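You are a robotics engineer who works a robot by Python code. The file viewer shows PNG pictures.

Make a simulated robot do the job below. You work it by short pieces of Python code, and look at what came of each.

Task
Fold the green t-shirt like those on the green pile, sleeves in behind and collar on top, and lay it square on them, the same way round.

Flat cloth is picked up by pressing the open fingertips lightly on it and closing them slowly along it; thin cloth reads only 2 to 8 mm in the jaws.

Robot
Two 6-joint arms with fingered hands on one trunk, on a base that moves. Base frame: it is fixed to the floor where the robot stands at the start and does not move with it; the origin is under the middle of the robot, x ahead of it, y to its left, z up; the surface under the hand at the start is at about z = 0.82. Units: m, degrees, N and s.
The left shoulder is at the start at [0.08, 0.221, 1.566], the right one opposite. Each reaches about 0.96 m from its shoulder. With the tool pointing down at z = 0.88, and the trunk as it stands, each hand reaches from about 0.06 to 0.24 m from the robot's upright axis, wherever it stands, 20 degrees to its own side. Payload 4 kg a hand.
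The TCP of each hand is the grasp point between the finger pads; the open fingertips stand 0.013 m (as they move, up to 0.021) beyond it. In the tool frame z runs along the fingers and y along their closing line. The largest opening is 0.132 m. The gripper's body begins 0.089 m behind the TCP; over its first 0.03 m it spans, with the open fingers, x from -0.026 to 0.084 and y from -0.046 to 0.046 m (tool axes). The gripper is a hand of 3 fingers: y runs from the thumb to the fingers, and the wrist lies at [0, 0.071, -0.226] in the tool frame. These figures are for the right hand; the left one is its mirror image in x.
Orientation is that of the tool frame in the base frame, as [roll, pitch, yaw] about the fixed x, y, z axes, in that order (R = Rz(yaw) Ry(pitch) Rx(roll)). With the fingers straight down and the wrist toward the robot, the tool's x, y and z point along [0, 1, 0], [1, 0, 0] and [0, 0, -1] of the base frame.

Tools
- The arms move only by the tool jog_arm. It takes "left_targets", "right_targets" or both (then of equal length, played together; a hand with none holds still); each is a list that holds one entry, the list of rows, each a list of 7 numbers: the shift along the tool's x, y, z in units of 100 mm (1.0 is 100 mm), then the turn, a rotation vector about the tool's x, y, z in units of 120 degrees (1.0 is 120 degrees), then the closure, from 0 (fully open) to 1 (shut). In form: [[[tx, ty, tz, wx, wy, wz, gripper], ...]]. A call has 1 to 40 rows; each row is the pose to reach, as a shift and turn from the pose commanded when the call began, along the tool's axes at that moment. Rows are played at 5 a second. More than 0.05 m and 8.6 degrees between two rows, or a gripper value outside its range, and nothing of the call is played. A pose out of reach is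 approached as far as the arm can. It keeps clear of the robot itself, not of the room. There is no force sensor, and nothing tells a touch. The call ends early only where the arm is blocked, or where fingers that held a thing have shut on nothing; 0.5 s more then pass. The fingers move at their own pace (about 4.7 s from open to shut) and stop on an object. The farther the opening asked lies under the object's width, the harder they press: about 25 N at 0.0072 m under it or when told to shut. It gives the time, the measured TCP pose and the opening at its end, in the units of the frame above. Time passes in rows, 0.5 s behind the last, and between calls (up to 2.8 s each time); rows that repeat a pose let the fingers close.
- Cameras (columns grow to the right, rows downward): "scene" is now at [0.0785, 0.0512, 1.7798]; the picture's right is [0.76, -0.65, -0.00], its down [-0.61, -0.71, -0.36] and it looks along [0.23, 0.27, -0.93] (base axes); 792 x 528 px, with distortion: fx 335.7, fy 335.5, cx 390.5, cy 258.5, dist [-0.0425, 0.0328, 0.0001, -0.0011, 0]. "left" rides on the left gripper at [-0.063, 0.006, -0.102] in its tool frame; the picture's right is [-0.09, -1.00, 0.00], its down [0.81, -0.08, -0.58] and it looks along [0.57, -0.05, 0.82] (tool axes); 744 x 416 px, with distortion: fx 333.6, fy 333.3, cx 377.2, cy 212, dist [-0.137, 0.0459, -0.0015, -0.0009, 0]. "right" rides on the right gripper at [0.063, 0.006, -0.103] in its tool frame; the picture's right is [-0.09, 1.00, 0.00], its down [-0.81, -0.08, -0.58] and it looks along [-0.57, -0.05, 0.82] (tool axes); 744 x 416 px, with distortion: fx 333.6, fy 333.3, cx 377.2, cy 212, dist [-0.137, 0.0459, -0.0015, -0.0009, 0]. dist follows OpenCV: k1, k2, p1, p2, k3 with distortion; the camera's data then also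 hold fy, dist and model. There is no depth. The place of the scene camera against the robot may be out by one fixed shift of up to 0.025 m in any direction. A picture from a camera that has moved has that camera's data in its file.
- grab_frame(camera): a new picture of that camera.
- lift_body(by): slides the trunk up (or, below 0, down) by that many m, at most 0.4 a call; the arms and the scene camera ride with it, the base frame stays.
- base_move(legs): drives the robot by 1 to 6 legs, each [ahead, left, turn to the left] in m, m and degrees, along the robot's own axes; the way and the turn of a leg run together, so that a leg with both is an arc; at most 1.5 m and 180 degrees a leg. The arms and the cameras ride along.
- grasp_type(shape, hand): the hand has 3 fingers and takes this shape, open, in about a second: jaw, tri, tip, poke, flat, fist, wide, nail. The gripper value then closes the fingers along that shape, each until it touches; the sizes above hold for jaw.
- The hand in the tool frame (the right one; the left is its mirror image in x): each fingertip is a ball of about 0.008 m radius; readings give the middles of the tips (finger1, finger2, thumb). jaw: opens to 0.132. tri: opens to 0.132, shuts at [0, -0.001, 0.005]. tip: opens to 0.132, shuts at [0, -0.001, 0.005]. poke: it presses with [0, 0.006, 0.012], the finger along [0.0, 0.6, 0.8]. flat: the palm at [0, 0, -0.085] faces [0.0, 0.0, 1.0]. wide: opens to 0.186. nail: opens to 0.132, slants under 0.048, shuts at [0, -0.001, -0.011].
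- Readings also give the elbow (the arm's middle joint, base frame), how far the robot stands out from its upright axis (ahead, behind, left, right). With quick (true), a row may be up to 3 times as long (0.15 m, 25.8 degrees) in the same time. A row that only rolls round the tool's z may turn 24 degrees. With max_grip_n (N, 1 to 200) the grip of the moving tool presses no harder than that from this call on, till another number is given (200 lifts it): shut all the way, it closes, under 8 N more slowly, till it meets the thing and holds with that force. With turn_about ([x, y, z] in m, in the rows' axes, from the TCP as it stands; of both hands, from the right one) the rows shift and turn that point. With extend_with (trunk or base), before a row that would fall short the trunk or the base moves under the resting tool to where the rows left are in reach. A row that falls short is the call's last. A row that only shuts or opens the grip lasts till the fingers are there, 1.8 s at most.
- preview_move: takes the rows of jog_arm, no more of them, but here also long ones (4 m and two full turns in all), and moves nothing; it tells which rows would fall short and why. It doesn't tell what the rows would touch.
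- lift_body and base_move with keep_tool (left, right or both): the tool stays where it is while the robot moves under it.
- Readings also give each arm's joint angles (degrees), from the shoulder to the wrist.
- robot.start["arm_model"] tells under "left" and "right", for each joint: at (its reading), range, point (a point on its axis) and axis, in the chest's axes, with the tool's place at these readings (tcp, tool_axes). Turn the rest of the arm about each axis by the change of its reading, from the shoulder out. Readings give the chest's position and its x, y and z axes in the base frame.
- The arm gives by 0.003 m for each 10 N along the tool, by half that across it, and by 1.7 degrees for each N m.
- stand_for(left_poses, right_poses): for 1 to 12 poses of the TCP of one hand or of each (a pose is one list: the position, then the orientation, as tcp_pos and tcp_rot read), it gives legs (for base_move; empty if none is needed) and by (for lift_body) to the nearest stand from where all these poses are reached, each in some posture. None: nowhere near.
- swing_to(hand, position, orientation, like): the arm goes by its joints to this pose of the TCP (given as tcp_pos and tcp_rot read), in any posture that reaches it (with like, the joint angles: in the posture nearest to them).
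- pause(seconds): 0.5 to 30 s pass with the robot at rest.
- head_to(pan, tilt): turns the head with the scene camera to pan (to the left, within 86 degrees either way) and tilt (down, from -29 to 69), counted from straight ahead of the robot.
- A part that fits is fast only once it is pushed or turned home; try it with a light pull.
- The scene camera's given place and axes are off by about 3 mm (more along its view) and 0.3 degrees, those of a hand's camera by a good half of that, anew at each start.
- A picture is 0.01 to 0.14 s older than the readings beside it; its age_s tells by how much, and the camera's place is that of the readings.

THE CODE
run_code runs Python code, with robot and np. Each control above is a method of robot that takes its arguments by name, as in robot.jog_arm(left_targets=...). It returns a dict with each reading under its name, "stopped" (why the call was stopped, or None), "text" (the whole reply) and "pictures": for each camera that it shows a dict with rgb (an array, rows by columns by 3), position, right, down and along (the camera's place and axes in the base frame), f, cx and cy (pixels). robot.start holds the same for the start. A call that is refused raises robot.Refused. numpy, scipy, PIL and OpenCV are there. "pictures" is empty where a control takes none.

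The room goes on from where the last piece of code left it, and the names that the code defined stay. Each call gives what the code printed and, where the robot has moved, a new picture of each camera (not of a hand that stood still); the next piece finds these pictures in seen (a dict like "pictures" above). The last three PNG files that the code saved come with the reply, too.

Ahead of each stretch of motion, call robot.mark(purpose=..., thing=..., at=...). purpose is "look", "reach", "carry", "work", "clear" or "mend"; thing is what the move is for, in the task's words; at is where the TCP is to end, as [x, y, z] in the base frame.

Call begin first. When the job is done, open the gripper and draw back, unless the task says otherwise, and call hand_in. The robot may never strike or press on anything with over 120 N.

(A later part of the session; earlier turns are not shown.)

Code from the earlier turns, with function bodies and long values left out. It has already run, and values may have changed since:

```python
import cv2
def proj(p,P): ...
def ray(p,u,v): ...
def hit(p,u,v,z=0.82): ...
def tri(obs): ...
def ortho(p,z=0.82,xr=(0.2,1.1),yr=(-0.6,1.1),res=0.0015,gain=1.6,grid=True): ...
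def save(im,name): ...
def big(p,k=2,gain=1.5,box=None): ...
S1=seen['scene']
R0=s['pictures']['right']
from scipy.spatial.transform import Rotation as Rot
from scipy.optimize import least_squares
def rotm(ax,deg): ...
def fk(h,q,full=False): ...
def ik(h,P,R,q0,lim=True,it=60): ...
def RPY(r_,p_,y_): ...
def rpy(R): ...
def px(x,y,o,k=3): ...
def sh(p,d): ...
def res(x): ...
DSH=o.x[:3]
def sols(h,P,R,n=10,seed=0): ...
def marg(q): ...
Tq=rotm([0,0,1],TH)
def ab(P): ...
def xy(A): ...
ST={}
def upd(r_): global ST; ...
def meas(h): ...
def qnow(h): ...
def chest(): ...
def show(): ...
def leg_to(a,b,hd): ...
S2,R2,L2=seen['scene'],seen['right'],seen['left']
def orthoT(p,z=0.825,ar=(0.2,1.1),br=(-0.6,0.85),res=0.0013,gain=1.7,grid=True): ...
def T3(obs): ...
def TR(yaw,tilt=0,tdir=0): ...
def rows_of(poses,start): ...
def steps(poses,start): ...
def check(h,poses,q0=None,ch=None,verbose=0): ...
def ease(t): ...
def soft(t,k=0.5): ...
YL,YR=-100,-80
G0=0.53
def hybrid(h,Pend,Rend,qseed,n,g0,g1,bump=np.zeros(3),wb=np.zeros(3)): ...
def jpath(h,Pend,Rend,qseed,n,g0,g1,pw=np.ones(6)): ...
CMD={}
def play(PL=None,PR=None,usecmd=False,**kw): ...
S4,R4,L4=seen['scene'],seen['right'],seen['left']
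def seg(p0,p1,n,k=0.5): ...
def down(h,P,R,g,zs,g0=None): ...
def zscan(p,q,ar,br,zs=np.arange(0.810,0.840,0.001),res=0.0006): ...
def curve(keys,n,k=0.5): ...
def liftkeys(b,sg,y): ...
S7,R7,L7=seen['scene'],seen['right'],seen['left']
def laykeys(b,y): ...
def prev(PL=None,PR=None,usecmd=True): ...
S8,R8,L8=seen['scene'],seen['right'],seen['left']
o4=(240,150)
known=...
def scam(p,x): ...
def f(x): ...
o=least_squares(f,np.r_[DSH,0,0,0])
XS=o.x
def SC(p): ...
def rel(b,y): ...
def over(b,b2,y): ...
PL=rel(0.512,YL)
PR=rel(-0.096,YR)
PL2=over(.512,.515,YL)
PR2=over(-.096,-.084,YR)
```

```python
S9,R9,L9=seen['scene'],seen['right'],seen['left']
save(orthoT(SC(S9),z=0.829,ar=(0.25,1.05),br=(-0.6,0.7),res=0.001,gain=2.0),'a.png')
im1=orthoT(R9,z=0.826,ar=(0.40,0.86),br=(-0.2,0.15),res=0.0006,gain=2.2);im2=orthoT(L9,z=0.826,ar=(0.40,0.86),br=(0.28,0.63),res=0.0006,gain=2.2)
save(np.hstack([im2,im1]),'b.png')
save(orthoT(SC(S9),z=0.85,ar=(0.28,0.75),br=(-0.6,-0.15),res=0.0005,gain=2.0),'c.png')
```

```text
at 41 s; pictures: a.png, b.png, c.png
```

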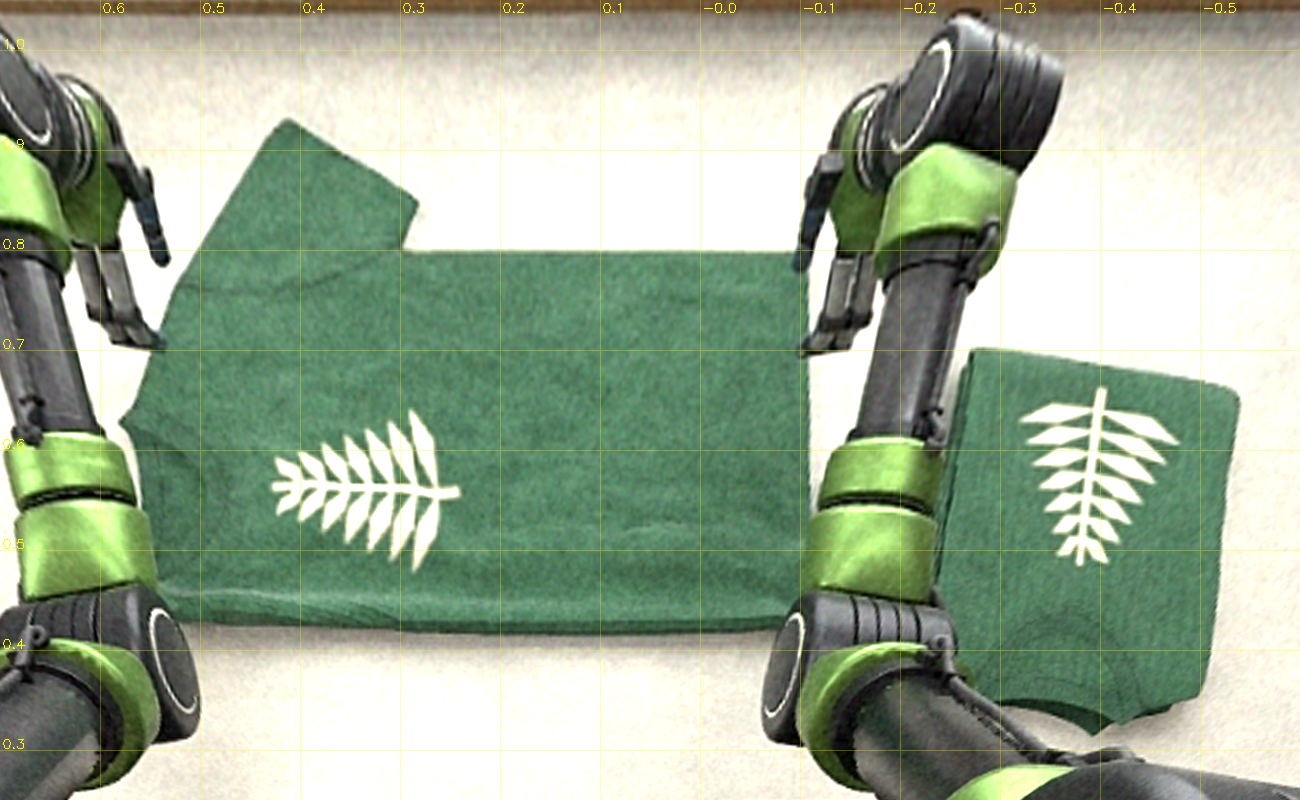

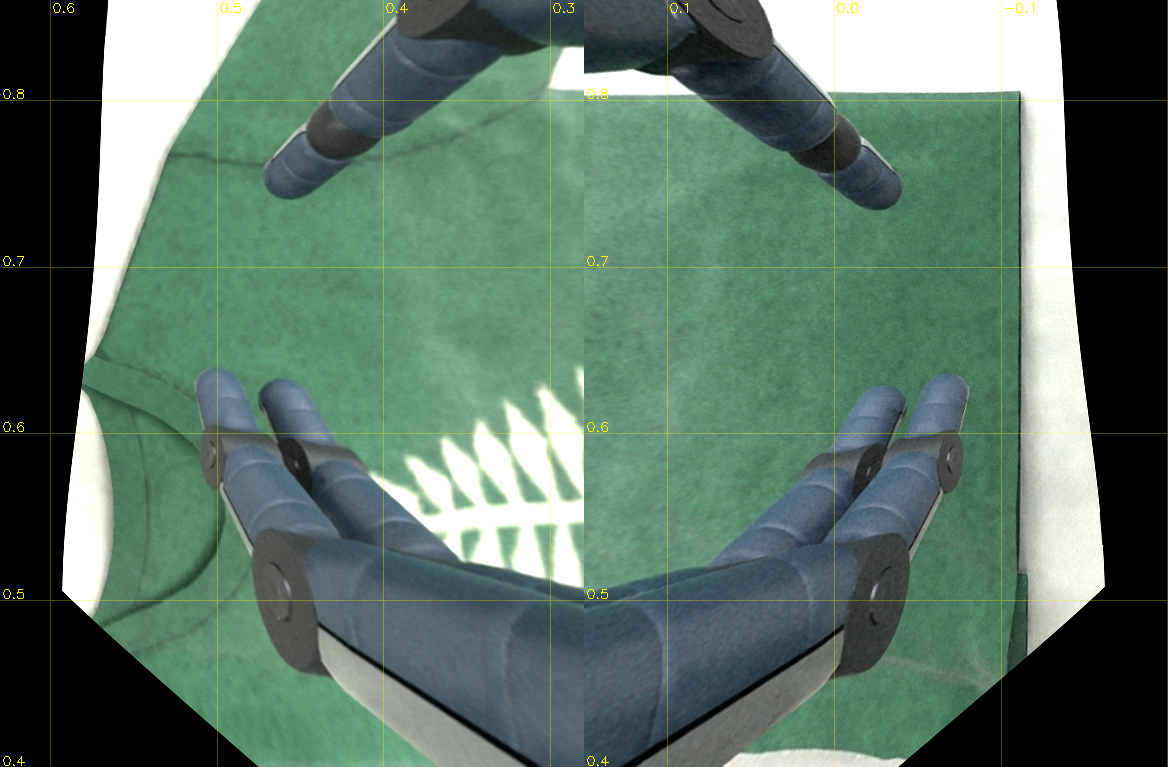

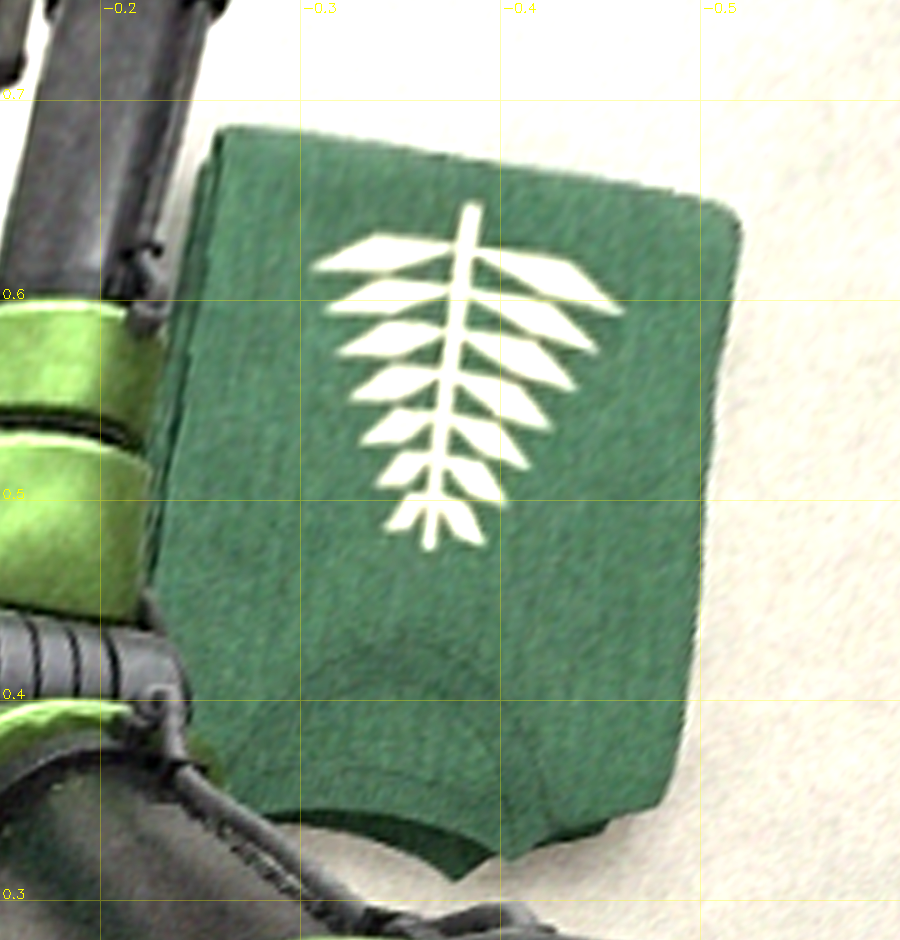

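```python
q=SC(S7);d=ab(ray(q,316.3,233.6));o_=ab(q['position'])
for a in(0.65,0.66,0.67,0.68): print(o_+d*(a-o_[0])/d[0])
print('tip L7',T3([(q,316.3,233.6),(L7,339,134)]))
AF=0.692;BL,BR=0.520,-0.084
def fold2(b,sg,y):
    up=curve([(0.663,b,0.8315,y,-0.8,1),(0.655,b,0.86,y,0,1),(0.575,b+sg*0.003,0.95,y,2,1),(0.465,b+sg*0.004,1.06,y,5,1)],16,0.7)
    b2=b+sg*0.004
    dn=curve([(0.465,b2,1.06,y,5,1),(0.487,b2,1.03,y,4,1),(0.532,b2,0.98,y,0,1),(0.588,b2,0.92,y,-8,1),(0.636,b2,0.874,y,-15,1),(0.662,b2,0.854,y,-18,1),(0.677,b2,0.846,y,-19,1)],22,0.6)
    return up,dn
uL,dL=fold2(BL,1,YL);uR,dR=fold2(BR,-1,YR)
check('left',uL+dL,np.array([10,26,78,14,-67,158.]));check('right',uR+dR,np.array([10,26,78,14,-67,158.]))
ok=prev([uL[0]]+uL[1::2]+dL,[uR[0]]+uR[1::2]+dR)
```

```text
[0.65   0.3927 0.8952]
[0.66   0.3966 0.8814]
[0.67   0.4004 0.8675]
[0.68   0.4042 0.8537]
tip L7 (array([0.6589, 0.423 , 0.8554]), [[np.float64(-7.6), np.float64(5.7)], [np.float64(16.6), np.float64(18.8)]])
left err 0.0000 min [ 10.   3.  46.  11. -99. 155.] max [ 20.  39. 137.  20. -58. 160.] end [ 10.  39.  46.  11. -67. 159.] dq 6.0
right err 0.0000 min [  9.   2.  47.  10. -98. 157.] max [ 17.  39. 138.  18. -58. 162.] end [  9.  39.  47.  10. -67. 160.] dq 6.0
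preview: every row is in reach
at 41 s; pictures: scene
```

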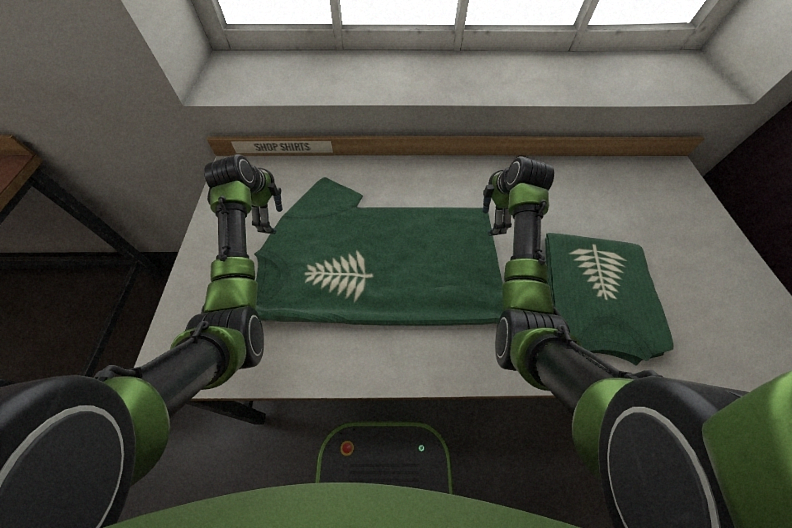

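```python
BL=0.522
def pinch(h,a,b,y,zp=0.8315,slide=0.028,zs=(0.895,0.875,0.857,0.845,0.838,0.834)):
    R=TR(y,-0.8);P=xy([a,b,zp])
    d=down(h,P,R,G0,list(zs)+[zp,zp])
    n=15;c=[(P+R[:,1]*[1,1,0]*slide*i/n,R,G0+(0.98-G0)*i/n) for i in range(1,n+1)]
    c+=[(c[-1][0],R,1.0)]*2
    return d,c
dL_,cL=pinch('left',AF,BL,YL);dR_,cR=pinch('right',AF,BR,YR)
robot.mark(purpose="work", thing="green t-shirt: pinch the far fold line", at=list(cL[-1][0]))
r=play(dL_,dR_)
r=play(cL,cR,usecmd=True);print(ST['left_fingertips'],ST['right_fingertips'])
```

```text
left ab [0.6927 0.522  0.8364] [179.5  -0.1 -99.8] w 0.061 q [ 10.8  26.5  64.8  16.  -54.8 154.5]
right ab [ 0.6931 -0.0841  0.8359] [179.4   0.  -80. ] w 0.061 q [  9.2  26.2  65.3  14.9 -54.6 156.2]
t 43.7 base ab [0.014 0.21 ] -0.2 chest z 1.4114 stopped None
left ab [0.6653 0.527  0.8341] [179.2  -0.1 -99.8] w 0.0119 q [ 11.9  21.7  72.1  16.2 -57.6 154.1]
right ab [ 0.6661 -0.0884  0.8339] [179.2   0.  -80. ] w 0.0124 q [ 10.1  21.4  72.6  15.  -57.3 155.9]
t 47.6 base ab [0.014 0.211] -0.2 chest z 1.4113 stopped None
[[-0.0111, 0.0102, 0.0031], [0.0119, 0.0086, 0.0025], [-0.0001, -0.0086, 0.001]] [[0.0114, 0.0099, 0.0033], [-0.0125, 0.0091, 0.003], [-0.0006, -0.0076, 0.0008]]
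at 48 s; pictures: scene, right, left
```

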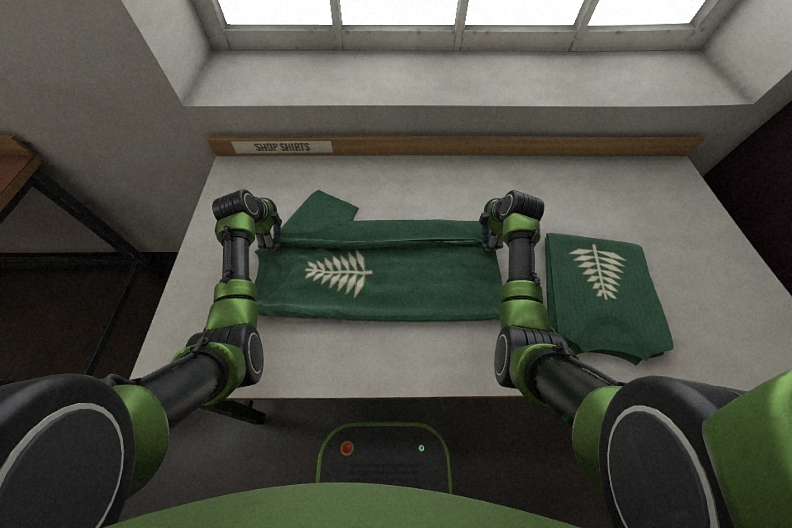

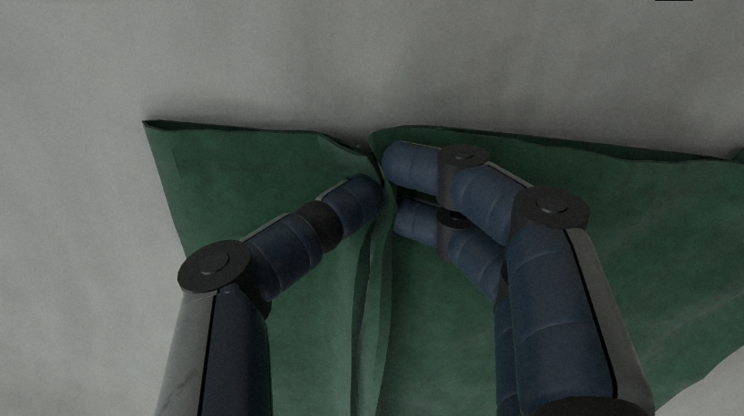

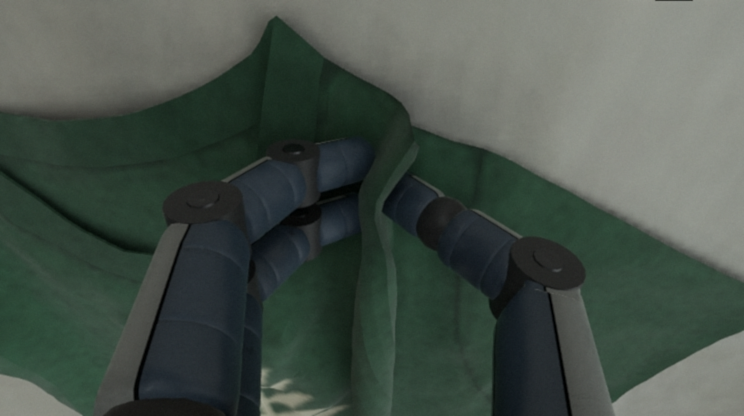

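```python
S10,R10,L10=seen['scene'],seen['right'],seen['left']
save(big(R10,8,3.0,(305,110,455,250)),'a.png')
save(orthoT(SC(S10),z=0.829,ar=(0.3,0.95),br=(-0.3,0.7),res=0.0008,gain=2.0),'b.png')
```

```text
at 48 s; pictures: a.png, b.png
```

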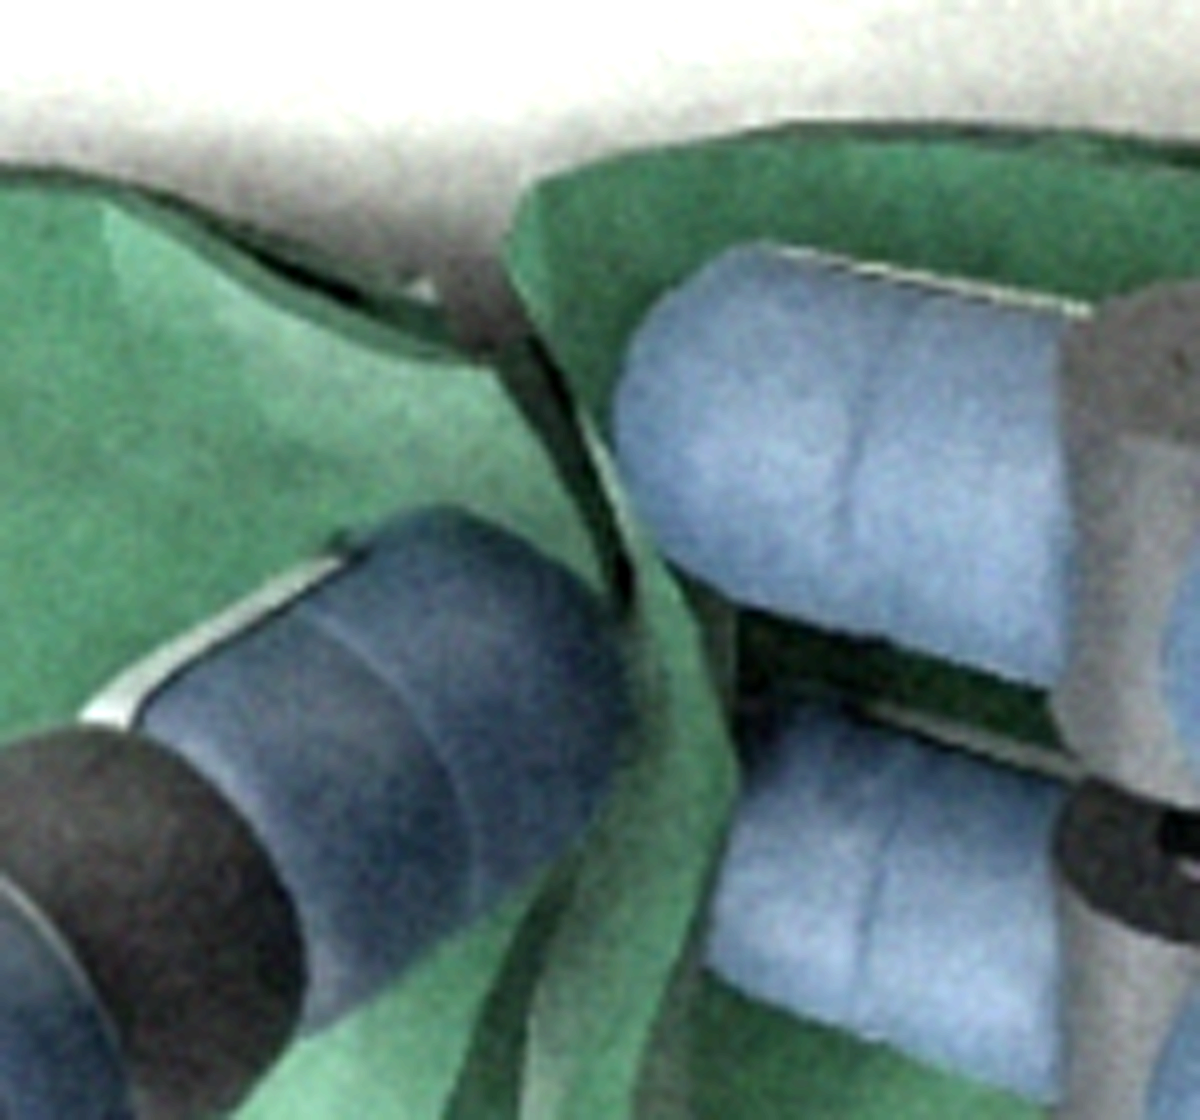

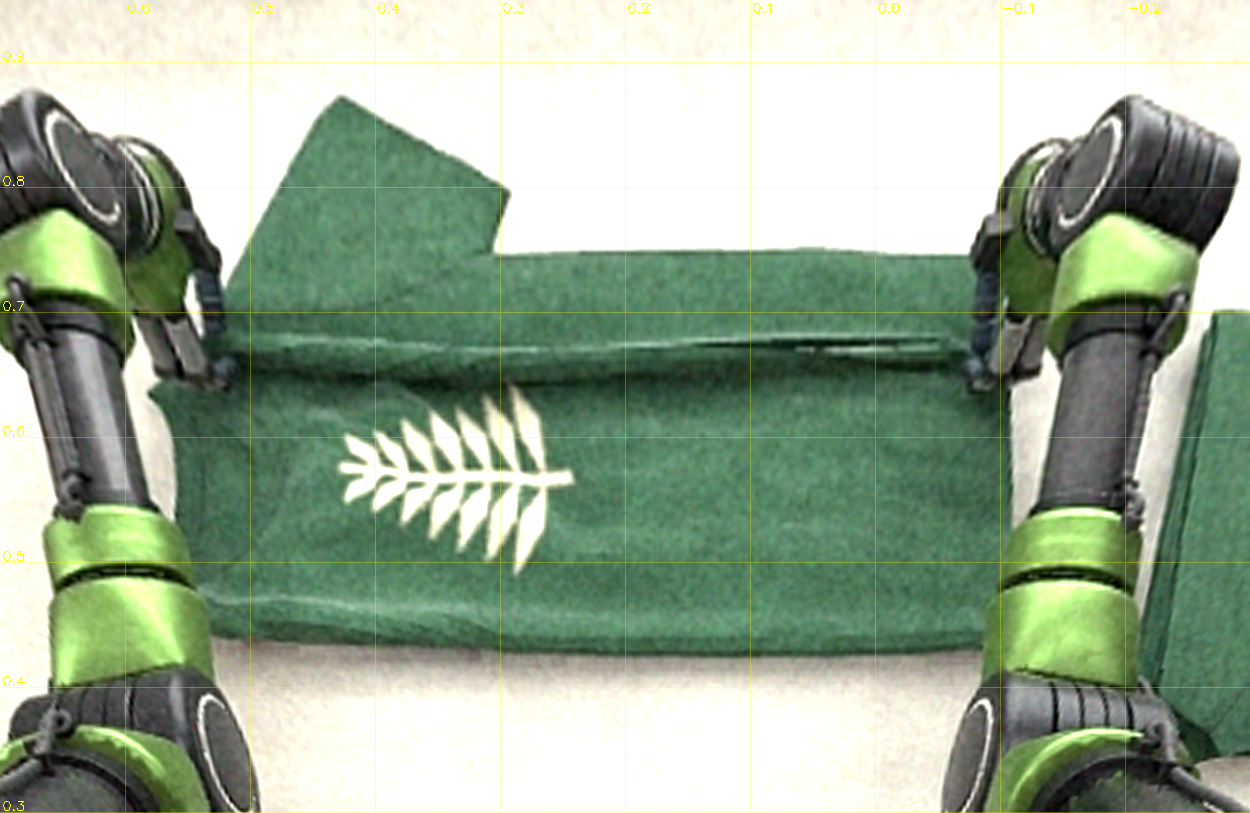

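```python
def fold2(b0,b,y):
    up=curve([(0.6645,b0,0.8315,y,-0.8,1),(0.656,b,0.86,y,0,1),(0.575,b,0.95,y,2,1),(0.468,b,1.06,y,5,1)],18,0.7)
    return up
uL=fold2(0.5268,0.525,YL);uR=fold2(-0.0888,-0.084,YR)
robot.mark(purpose="work", thing="green t-shirt: fold the far side and sleeve in behind", at=list(uL[-1][0]))
r=play(uL[:6],uR[:6],usecmd=True)
save(big(robot.grab_frame(camera='right')['pictures']['right'],6,3.0,(290,60,480,250)),'a.png')
```

```text
left ab [0.6238 0.525  0.9038] [-179.3    0.2  -99.9] w 0.0113 q [ 12.9  15.   93.3  15.4 -70.3 157. ]
right ab [ 0.6239 -0.0837  0.9032] [-179.1    0.1  -80. ] w 0.0122 q [ 10.8  14.5  93.9  14.5 -69.8 159. ]
t 49.6 base ab [0.014 0.211] -0.2 chest z 1.4113 stopped None
at 50 s; pictures: scene, right, left, a.png
```

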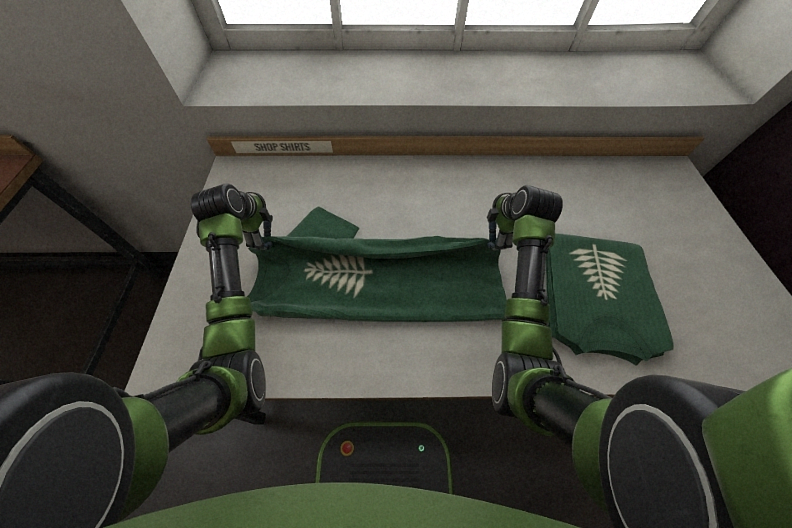

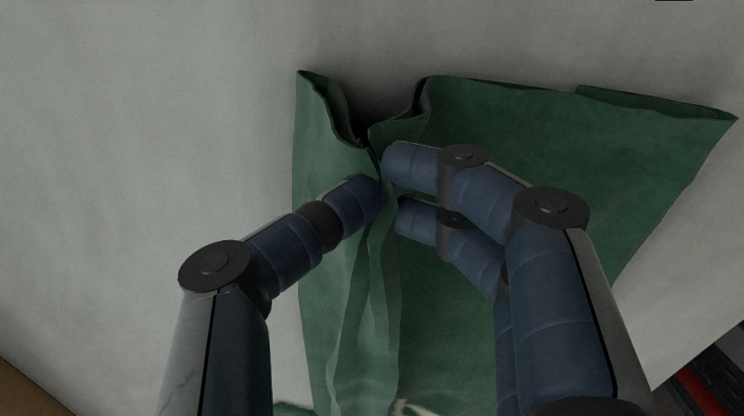

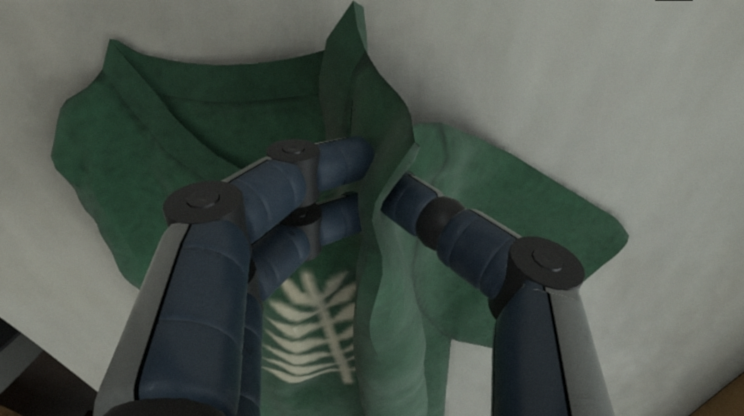

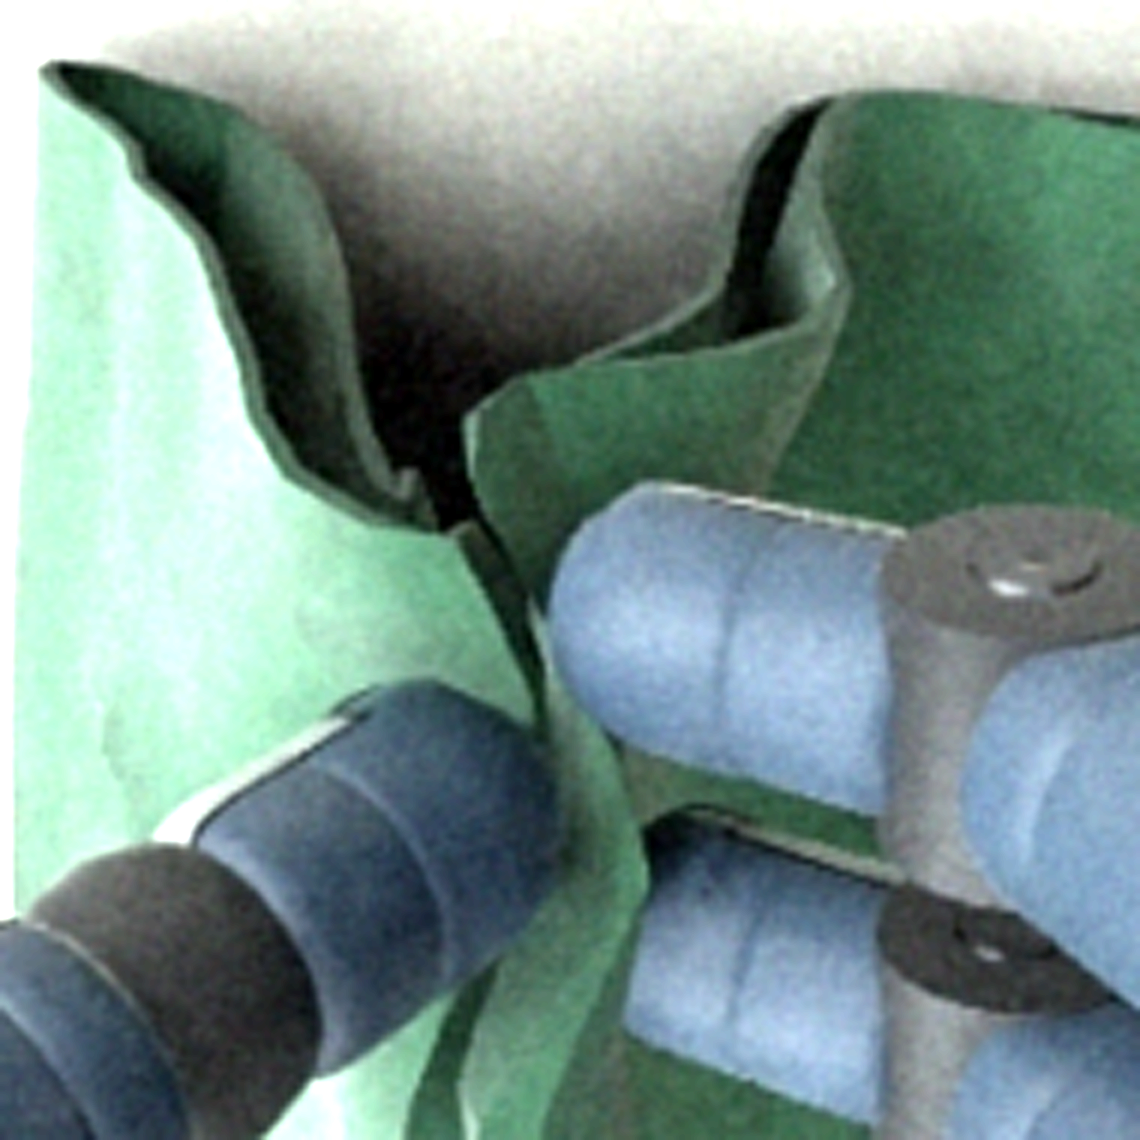

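```python
def addb(P,db):
    n=len(P);return [(p+xy([0,db*min(1,(i+1)/5),0]),R,g) for i,(p,R,g) in enumerate(P)]
r=play(addb(uL[6:],0.002),addb(uR[6:],-0.002),usecmd=True)
```

```text
left ab [0.4689 0.5262 1.0602] [-175.6    1.1  -99.9] w 0.0113 q [ 19.9   3.7 137.   19.9 -99.4 160.5]
right ab [ 0.4689 -0.0852  1.0594] [-175.2   -0.8  -80.1] w 0.0121 q [ 17.1   2.7 137.9  18.4 -98.4 162.4]
t 52.9 base ab [0.014 0.211] -0.2 chest z 1.4113 stopped None
at 53 s; pictures: scene, right, left
```

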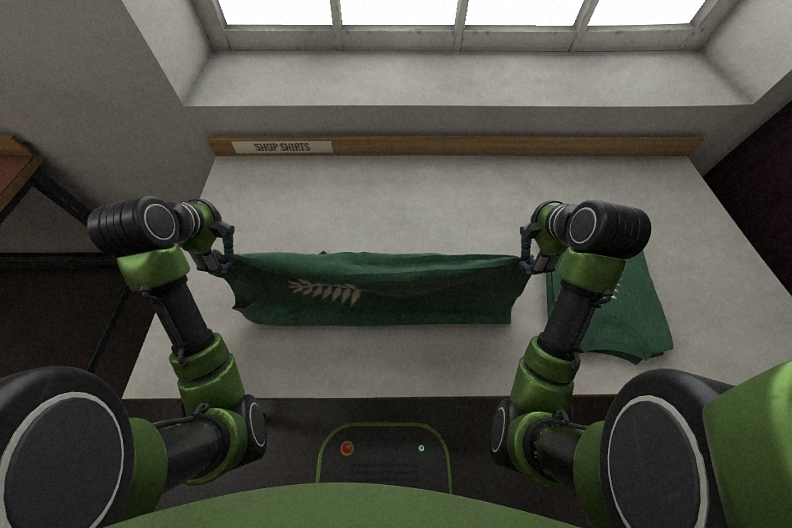

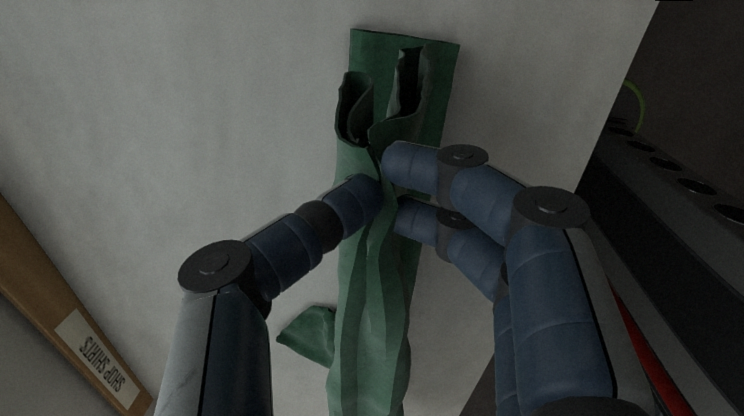

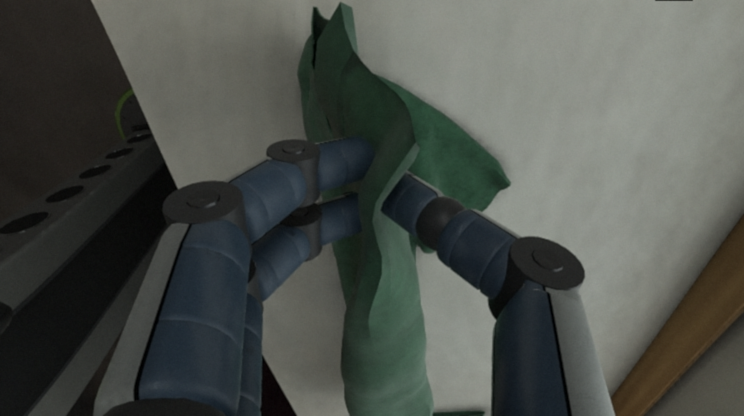

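```python
S11,R11,L11=seen['scene'],seen['right'],seen['left']
save(big(R11,3,2.6,(250,0,500,416)),'a.png')
save(big(L11,4,2.6,(270,0,540,290)),'b.png')
save(big(S11,4,2.6,(210,230,540,340)),'c.png')
print('flap corner',ab(hit(R11,351,28,0.822)),'fold hem',ab(hit(R11,460,44,0.826)),'sleeve1 tip',ab(hit(L11,510,184,0.823)),ab(hit(R11,276,338,0.823)))
```

```text
flap corner [ 0.5168 -0.1137  0.822 ] fold hem [ 0.4153 -0.1107  0.826 ] sleeve1 tip [0.6425 0.3735 0.823 ] [0.6367 0.3967 0.823 ]
at 53 s; pictures: a.png, b.png, c.png
```

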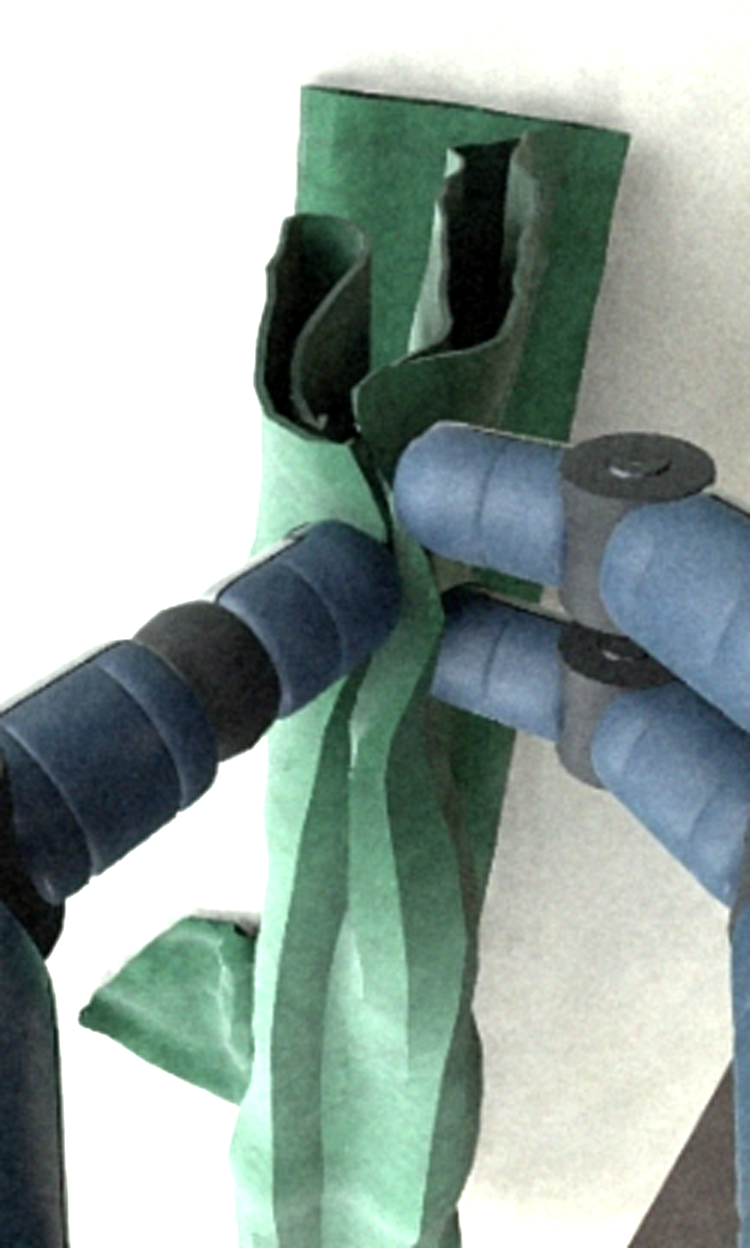

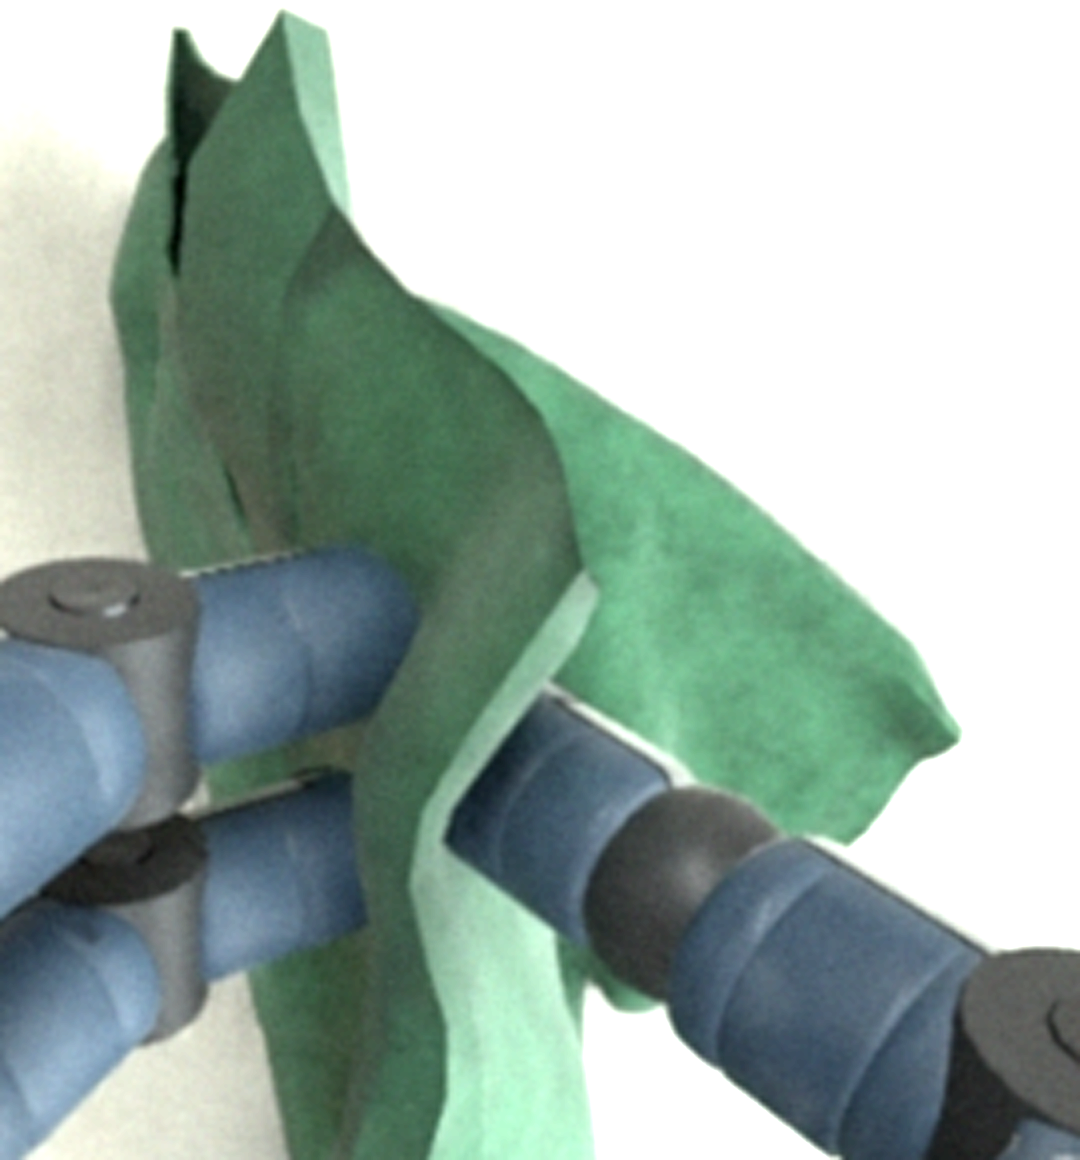

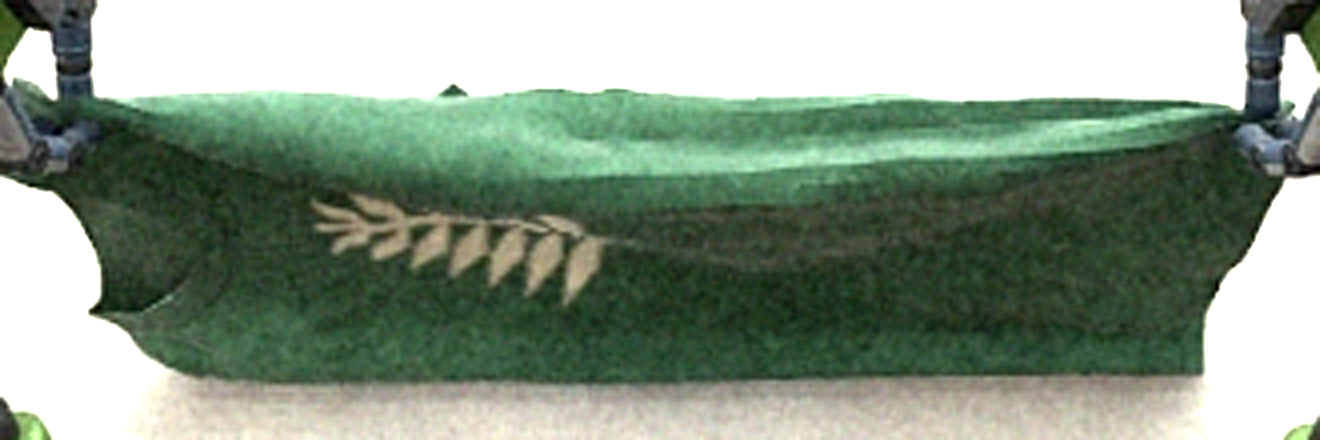

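```python
def dn2(b0,b,y):
    P=[(xy([0.464,b0,1.068]),TR(y,5),1),(xy([0.463,b,1.076]),TR(y,5),1),(xy([0.467,b,1.078]),TR(y,5),1)]
    return P+curve([(0.467,b,1.078,y,5,1),(0.485,b,1.06,y,4.5,1),(0.505,b,1.03,y,3,1),(0.543,b,0.98,y,0,1),(0.593,b,0.92,y,-8,1),(0.637,b,0.874,y,-15,1),(0.662,b,0.854,y,-18,1),(0.677,b,0.845,y,-19,1)],23,0.5)
PL=dn2(0.528,0.529,YL);PR=dn2(-0.087,-0.088,YR)
check('left',PL);check('right',PR)
if prev(PL,PR):
    robot.mark(purpose="work", thing="green t-shirt: fold the far side and sleeve in behind", at=list(PL[-1][0]))
    r=play(PL,PR,usecmd=True)
    save(orthoT(SC(robot.grab_frame(camera='scene')['pictures']['scene']),z=0.832,ar=(0.3,0.95),br=(-0.3,0.7),res=0.0008,gain=2.0),'b.png')
```

```text
left err 0.0000 min [  10.    4.   45.   11. -102.  158.] max [ 21.  40. 138.  21. -66. 161.] end [ 10.  40.  45.  11. -66. 158.] dq 5.9
right err 0.0000 min [   9.    4.   46.   10. -102.  160.] max [ 17.  39. 139.  19. -66. 163.] end [  9.  39.  46.  10. -66. 160.] dq 5.8
preview: every row is in reach
left ab [0.677  0.5292 0.845 ] [161.2  -3.3 -99.5] w 0.0112 q [ 10.5  38.3  48.5  10.8 -67.9 158.2]
right ab [ 0.6776 -0.0872  0.8453] [161.6   3.6 -80.6] w 0.0119 q [  8.8  37.5  49.9  10.6 -68.  160.2]
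t 60.9 base ab [0.014 0.211] -0.2 chest z 1.4113 stopped None
at 61 s; pictures: scene, right, left, b.png
```

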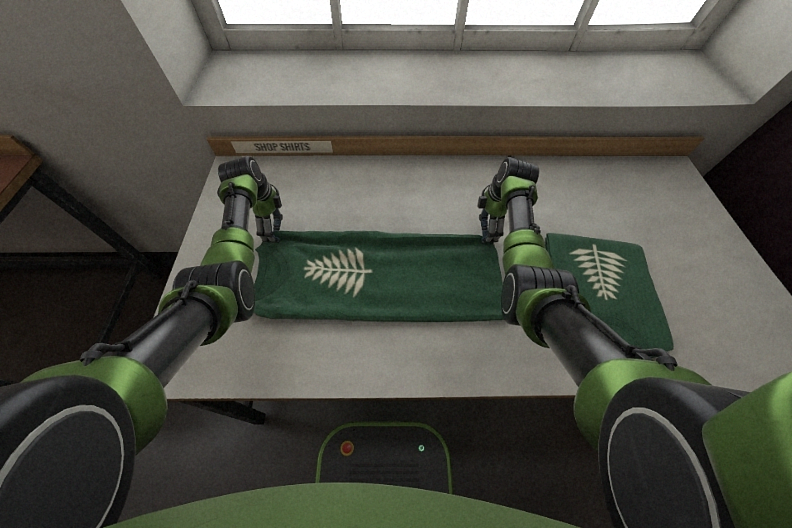

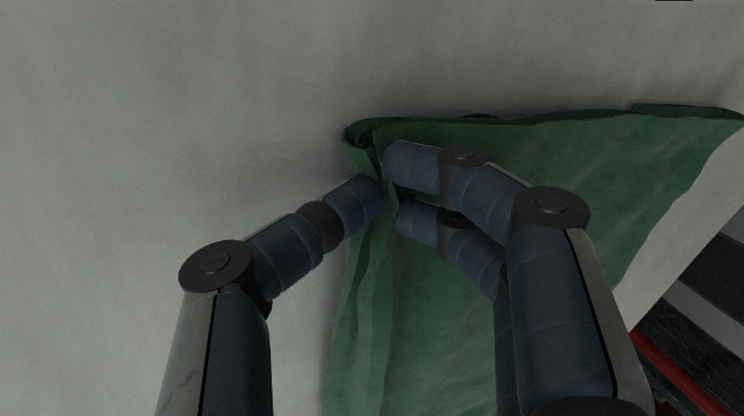

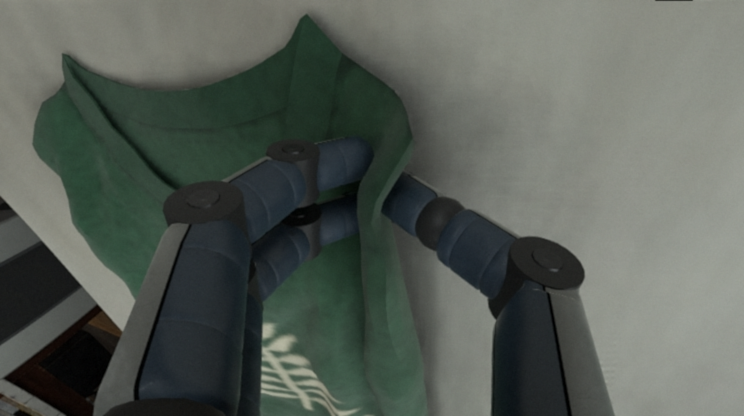

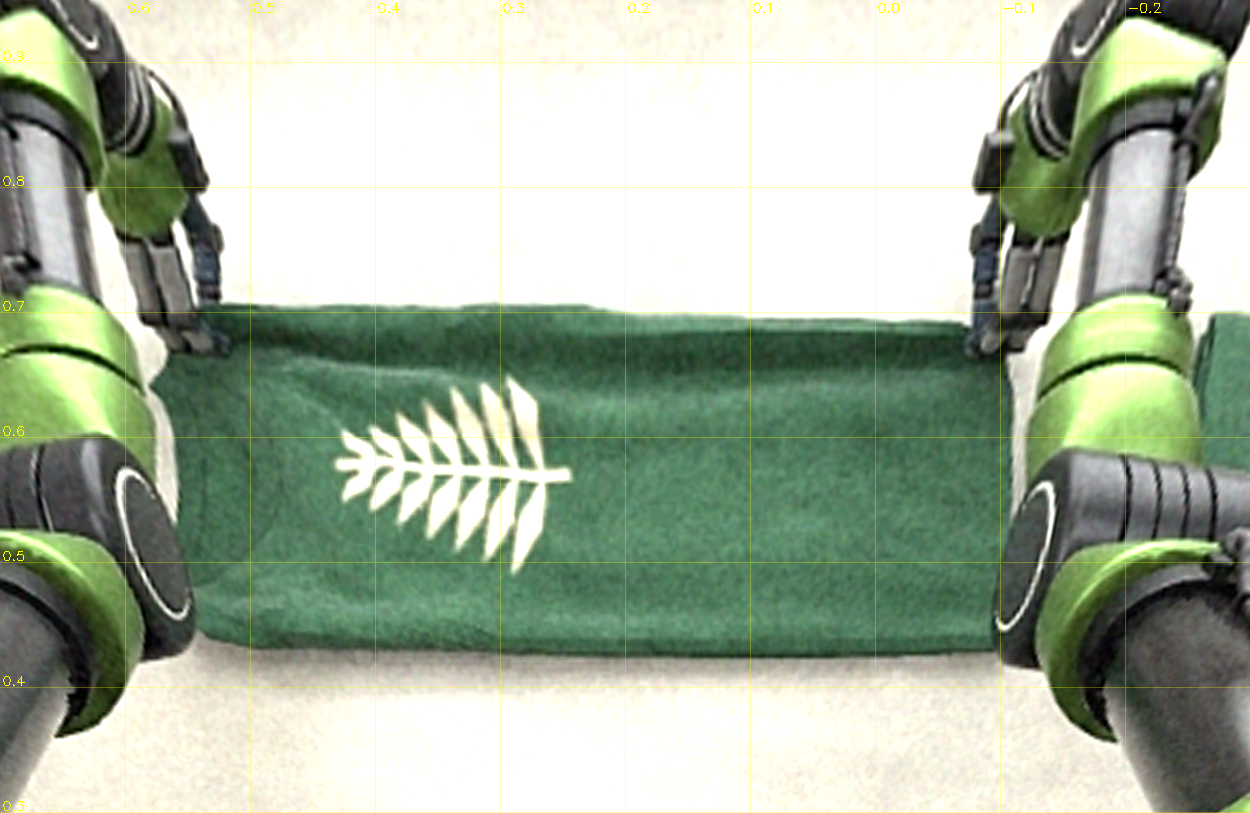

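```python
def CH(a,b,psi,cz): 
    R=Tq@rotm([0,0,1],psi);return xy([a,b,cz])+R@np.array([-0.002,0.001,0]),R
def caps(h,q):
    P,R,pts,axs=fk(h,q,True);sg=1 if h=='right' else -1
    w=pts[4];an=axs[4]/np.linalg.norm(axs[4]);ae=axs[2]/np.linalg.norm(axs[2])
    return [(pts[1],pts[2],0.055),(pts[2]-0.04*ae,pts[2]+0.04*ae,0.06),(pts[3],w,0.045),(w-0.03*an,w+0.03*an,0.052),(w,pts[5]+0.0*an,0.045),(pts[5],P-R[:,2]*0.10,0.045),(P-R[:,2]*0.10,P-R[:,2]*0.10+sg*R[:,0]*0.065,0.025),(P-R[:,2]*0.09,P,0.03)]
TT=np.linspace(0,1,7)[:,None]
def clear(ql,qr):
    A=[(a+(b-a)*TT,r_) for a,b,r_ in caps('left',ql)];B=[(a+(b-a)*TT,r_) for a,b,r_ in caps('right',qr)]
    PA=np.vstack([p for p,_ in A]);RA=np.repeat([r_ for _,r_ in A],7);PB=np.vstack([p for p,_ in B]);RB=np.repeat([r_ for _,r_ in B],7)
    return (np.linalg.norm(PA[:,None]-PB[None],axis=2)-RA[:,None]-RB[None]).min()
def solve2(ch,pl,pr,ql,qr):
    c,A=ch
    ql,el=ik('left',A.T@(pl[0]-c),A.T@pl[1],ql,lim=False);qr,er=ik('right',A.T@(pr[0]-c),A.T@pr[1],qr,lim=False)
    return ql,qr,max(el,er)
def rep(tag,ch,pl,pr,ql,qr):
    ql,qr,e=solve2(ch,pl,pr,ql,qr)
    print('%-14s'%tag,np.round(ql).astype(int),np.round(qr).astype(int),'m %d %d'%(marg(ql),marg(qr)),'clr %.3f'%clear(ql,qr),'ERR' if e>1e-3 else '');return ql,qr
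PY=-8.0;PC=np.array([0.497,-0.365,0])   # pile yaw, centre (table frame)
def pile(s_,t_,z): return xy(PC+rotm([0,0,1],PY)@np.array([s_-0.1725,t_,0])+[0,0,z])
q180=np.array([0,20,70,38,-90,75.]);q0_=np.array([0,10,80,-40,-85,-90.])
print('X pinch')
for base in[(0.014,0.211,0),(0.014,0.25,-15),(0.014,0.3,-25)]:
  for z,cz in((0.835,1.411),(1.05,1.411),(1.21,1.566)):
    rep(str(base[1:])+str(z),CH(*base,cz),(xy([0.655,0.222,z]),TR(180)),(xy([0.47,0.222,z]),TR(0)),q180,q180)
print('Y pinch')
for base in[(0.014,0.3,-25),(0.014,0.4,-30),(0.014,0.4,-45)]:
  for z,cz in((0.835,1.411),(1.21,1.566)):
    rep(str(base[1:])+str(z),CH(*base,cz),(xy([0.655,0.222,z]),TR(180)),(xy([0.47,0.222,z]),TR(180)),q180,q0_)
qm90=np.array([-5,20,80,5,-70,165.]);q90=np.array([-5,40,40,0,-110,10.]);qm90n=np.array([-5,20,80,-5,-70,-160.])
for nm,yr,qs in(('X',90,q90),('Y',-90,qm90n)):
  print(nm,'place')
  for base in[(0.014,-0.37,0),(0.014,-0.45,10),(0.014,-0.5,20),(0.014,-0.55,30)]:
    rep(str(base[1:]),CH(*base,1.44),(pile(.315,.092,.88),TR(-90+PY)),(pile(.315,-.092,.88),TR(yr+PY)),qm90,qs)
```

```text
X pinch
(0.211, 0)0.835 [-14  35  50  40 -77  97] [-23   5  94  37 -83 114] m 37 31 clr 0.050 
(0.211, 0)1.05 [ -14   39   79   40 -103  119] [ -23   17  117   39 -111  135] m 11 4 clr 0.028 
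(0.211, 0)1.21 [ -14   39   80   40 -104  119] [ -23   17  118   40 -112  136] m 11 3 clr 0.027 
(0.25, -15)0.835 [ -1  25  67  39 -81 104] [-32  12  85  38 -85 108] m 34 29 clr 0.050 
(0.25, -15)1.05 [  -1   32   92   40 -106  124] [ -32   23  108   41 -111  129] m 8 3 clr 0.031 
(0.25, -15)1.21 [  -1   32   92   40 -107  125] [ -32   23  108   42 -112  130] m 8 3 clr 0.031 
(0.3, -25)0.835 [  5  21  73  38 -80 108] [-35  17  79  39 -88 101] m 34 26 clr 0.050 
(0.3, -25)1.05 [   5   29   97   39 -106  128] [ -35   26  102   44 -113  123] m 8 1 clr 0.041 
(0.3, -25)1.21 [   5   29   98   39 -107  129] [ -35   26  103   44 -114  124] m 8 1 clr 0.040 
Y pinch
(0.3, -25)0.835 [  5  21  73  38 -80 108] [ -50   24   68  -38 -107  -72] m 34 7 clr -0.050 
(0.3, -25)1.21 [   5   29   98   39 -107  129] [ -50   32   93  -51 -132  -98] m 8 -16 clr 0.004 
(0.4, -30)0.835 [  1  25  67  36 -73 114] [ -44   22   72  -40 -101  -82] m 41 13 clr -0.021 
(0.4, -30)1.21 [   1   32   92   35 -100  133] [ -43   30   97  -50 -125 -107] m 14 -10 clr 0.007 
(0.4, -45)0.835 [ 19  16  80  36 -79 114] [-55  32  56 -39 -95 -81] m 36 20 clr -0.033 
(0.4, -45)1.21 [  19   25  104   37 -106  134] [ -55   37   84  -47 -120 -104] m 8 -4 clr 0.015 
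X place
(-0.37, 0)     [-15  21  76  -5 -57 189] [ -10   43   38   13 -119   20] m -16 -4 clr 0.049 
(-0.45, 10)    [-17  25  69   1 -54 179] [  -7   37   49   18 -122   29] m -6 -7 clr 0.049 
(-0.5, 20)     [-22  32  58   5 -50 172] [   0   32   58   22 -125   35] m 0 -9 clr 0.049 
(-0.55, 30)    [-26  43  39  11 -43 163] [   7   28   65   24 -126   40] m 8 -10 clr 0.049 
Y place
(-0.37, 0)     [-15  21  76  -5 -57 189] [ -15   16   82  -16  -62 -154] m -16 17 clr 0.024 
(-0.45, 10)    [-17  25  69   1 -54 179] [ -14   14   86  -22  -66 -145] m -6 26 clr 0.027 
(-0.5, 20)     [-22  32  58   5 -50 172] [  -9   11   89  -24  -69 -141] m 0 31 clr 0.029 
(-0.55, 30)    [-26  43  39  11 -43 163] [  -3    9   92  -27  -71 -137] m 8 34 clr 0.033
at 61 s; pictures: none, as the robot has not moved
```

```python
def gam(p,k=2,g=0.45,box=None):
    im=p['rgb']
    if box: im=im[box[1]:box[3],box[0]:box[2]]
    im=cv2.resize(cv2.GaussianBlur(im,(0,0),0.7),None,fx=k,fy=k,interpolation=cv2.INTER_CUBIC)
    return (255*np.clip(im/110.,0,1)**g).astype(np.uint8)
save(np.hstack([gam(R0,3,0.6,(0,150,220,416)),gam(R2,3,0.6,(0,150,220,416))]),'a.png')
save(gam(S1,3,0.6,(430,150,792,528)),'b.png')
for p,uv in((R0,(60,410)),(R0,(113,385)),(R2,(30,380)),(R2,(100,395))):
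    print([np.round(ab(hit(p,*uv,z)),2) for z in(0,0.45,0.75)])
```

```text
[array([-3.22, -1.37,  0.  ]), array([-1.71, -0.86,  0.45]), array([-0.71, -0.51,  0.75])]
[array([-2.36, -1.29,  0.  ]), array([-1.19, -0.8 ,  0.45]), array([-0.41, -0.48,  0.75])]
[array([-2.31, -1.78,  0.  ]), array([-1.17, -0.93,  0.45]), array([-0.4 , -0.36,  0.75])]
[array([-1.92, -2.06,  0.  ]), array([-0.93, -1.1 ,  0.45]), array([-0.27, -0.46,  0.75])]
at 61 s; pictures: a.png, b.png
```

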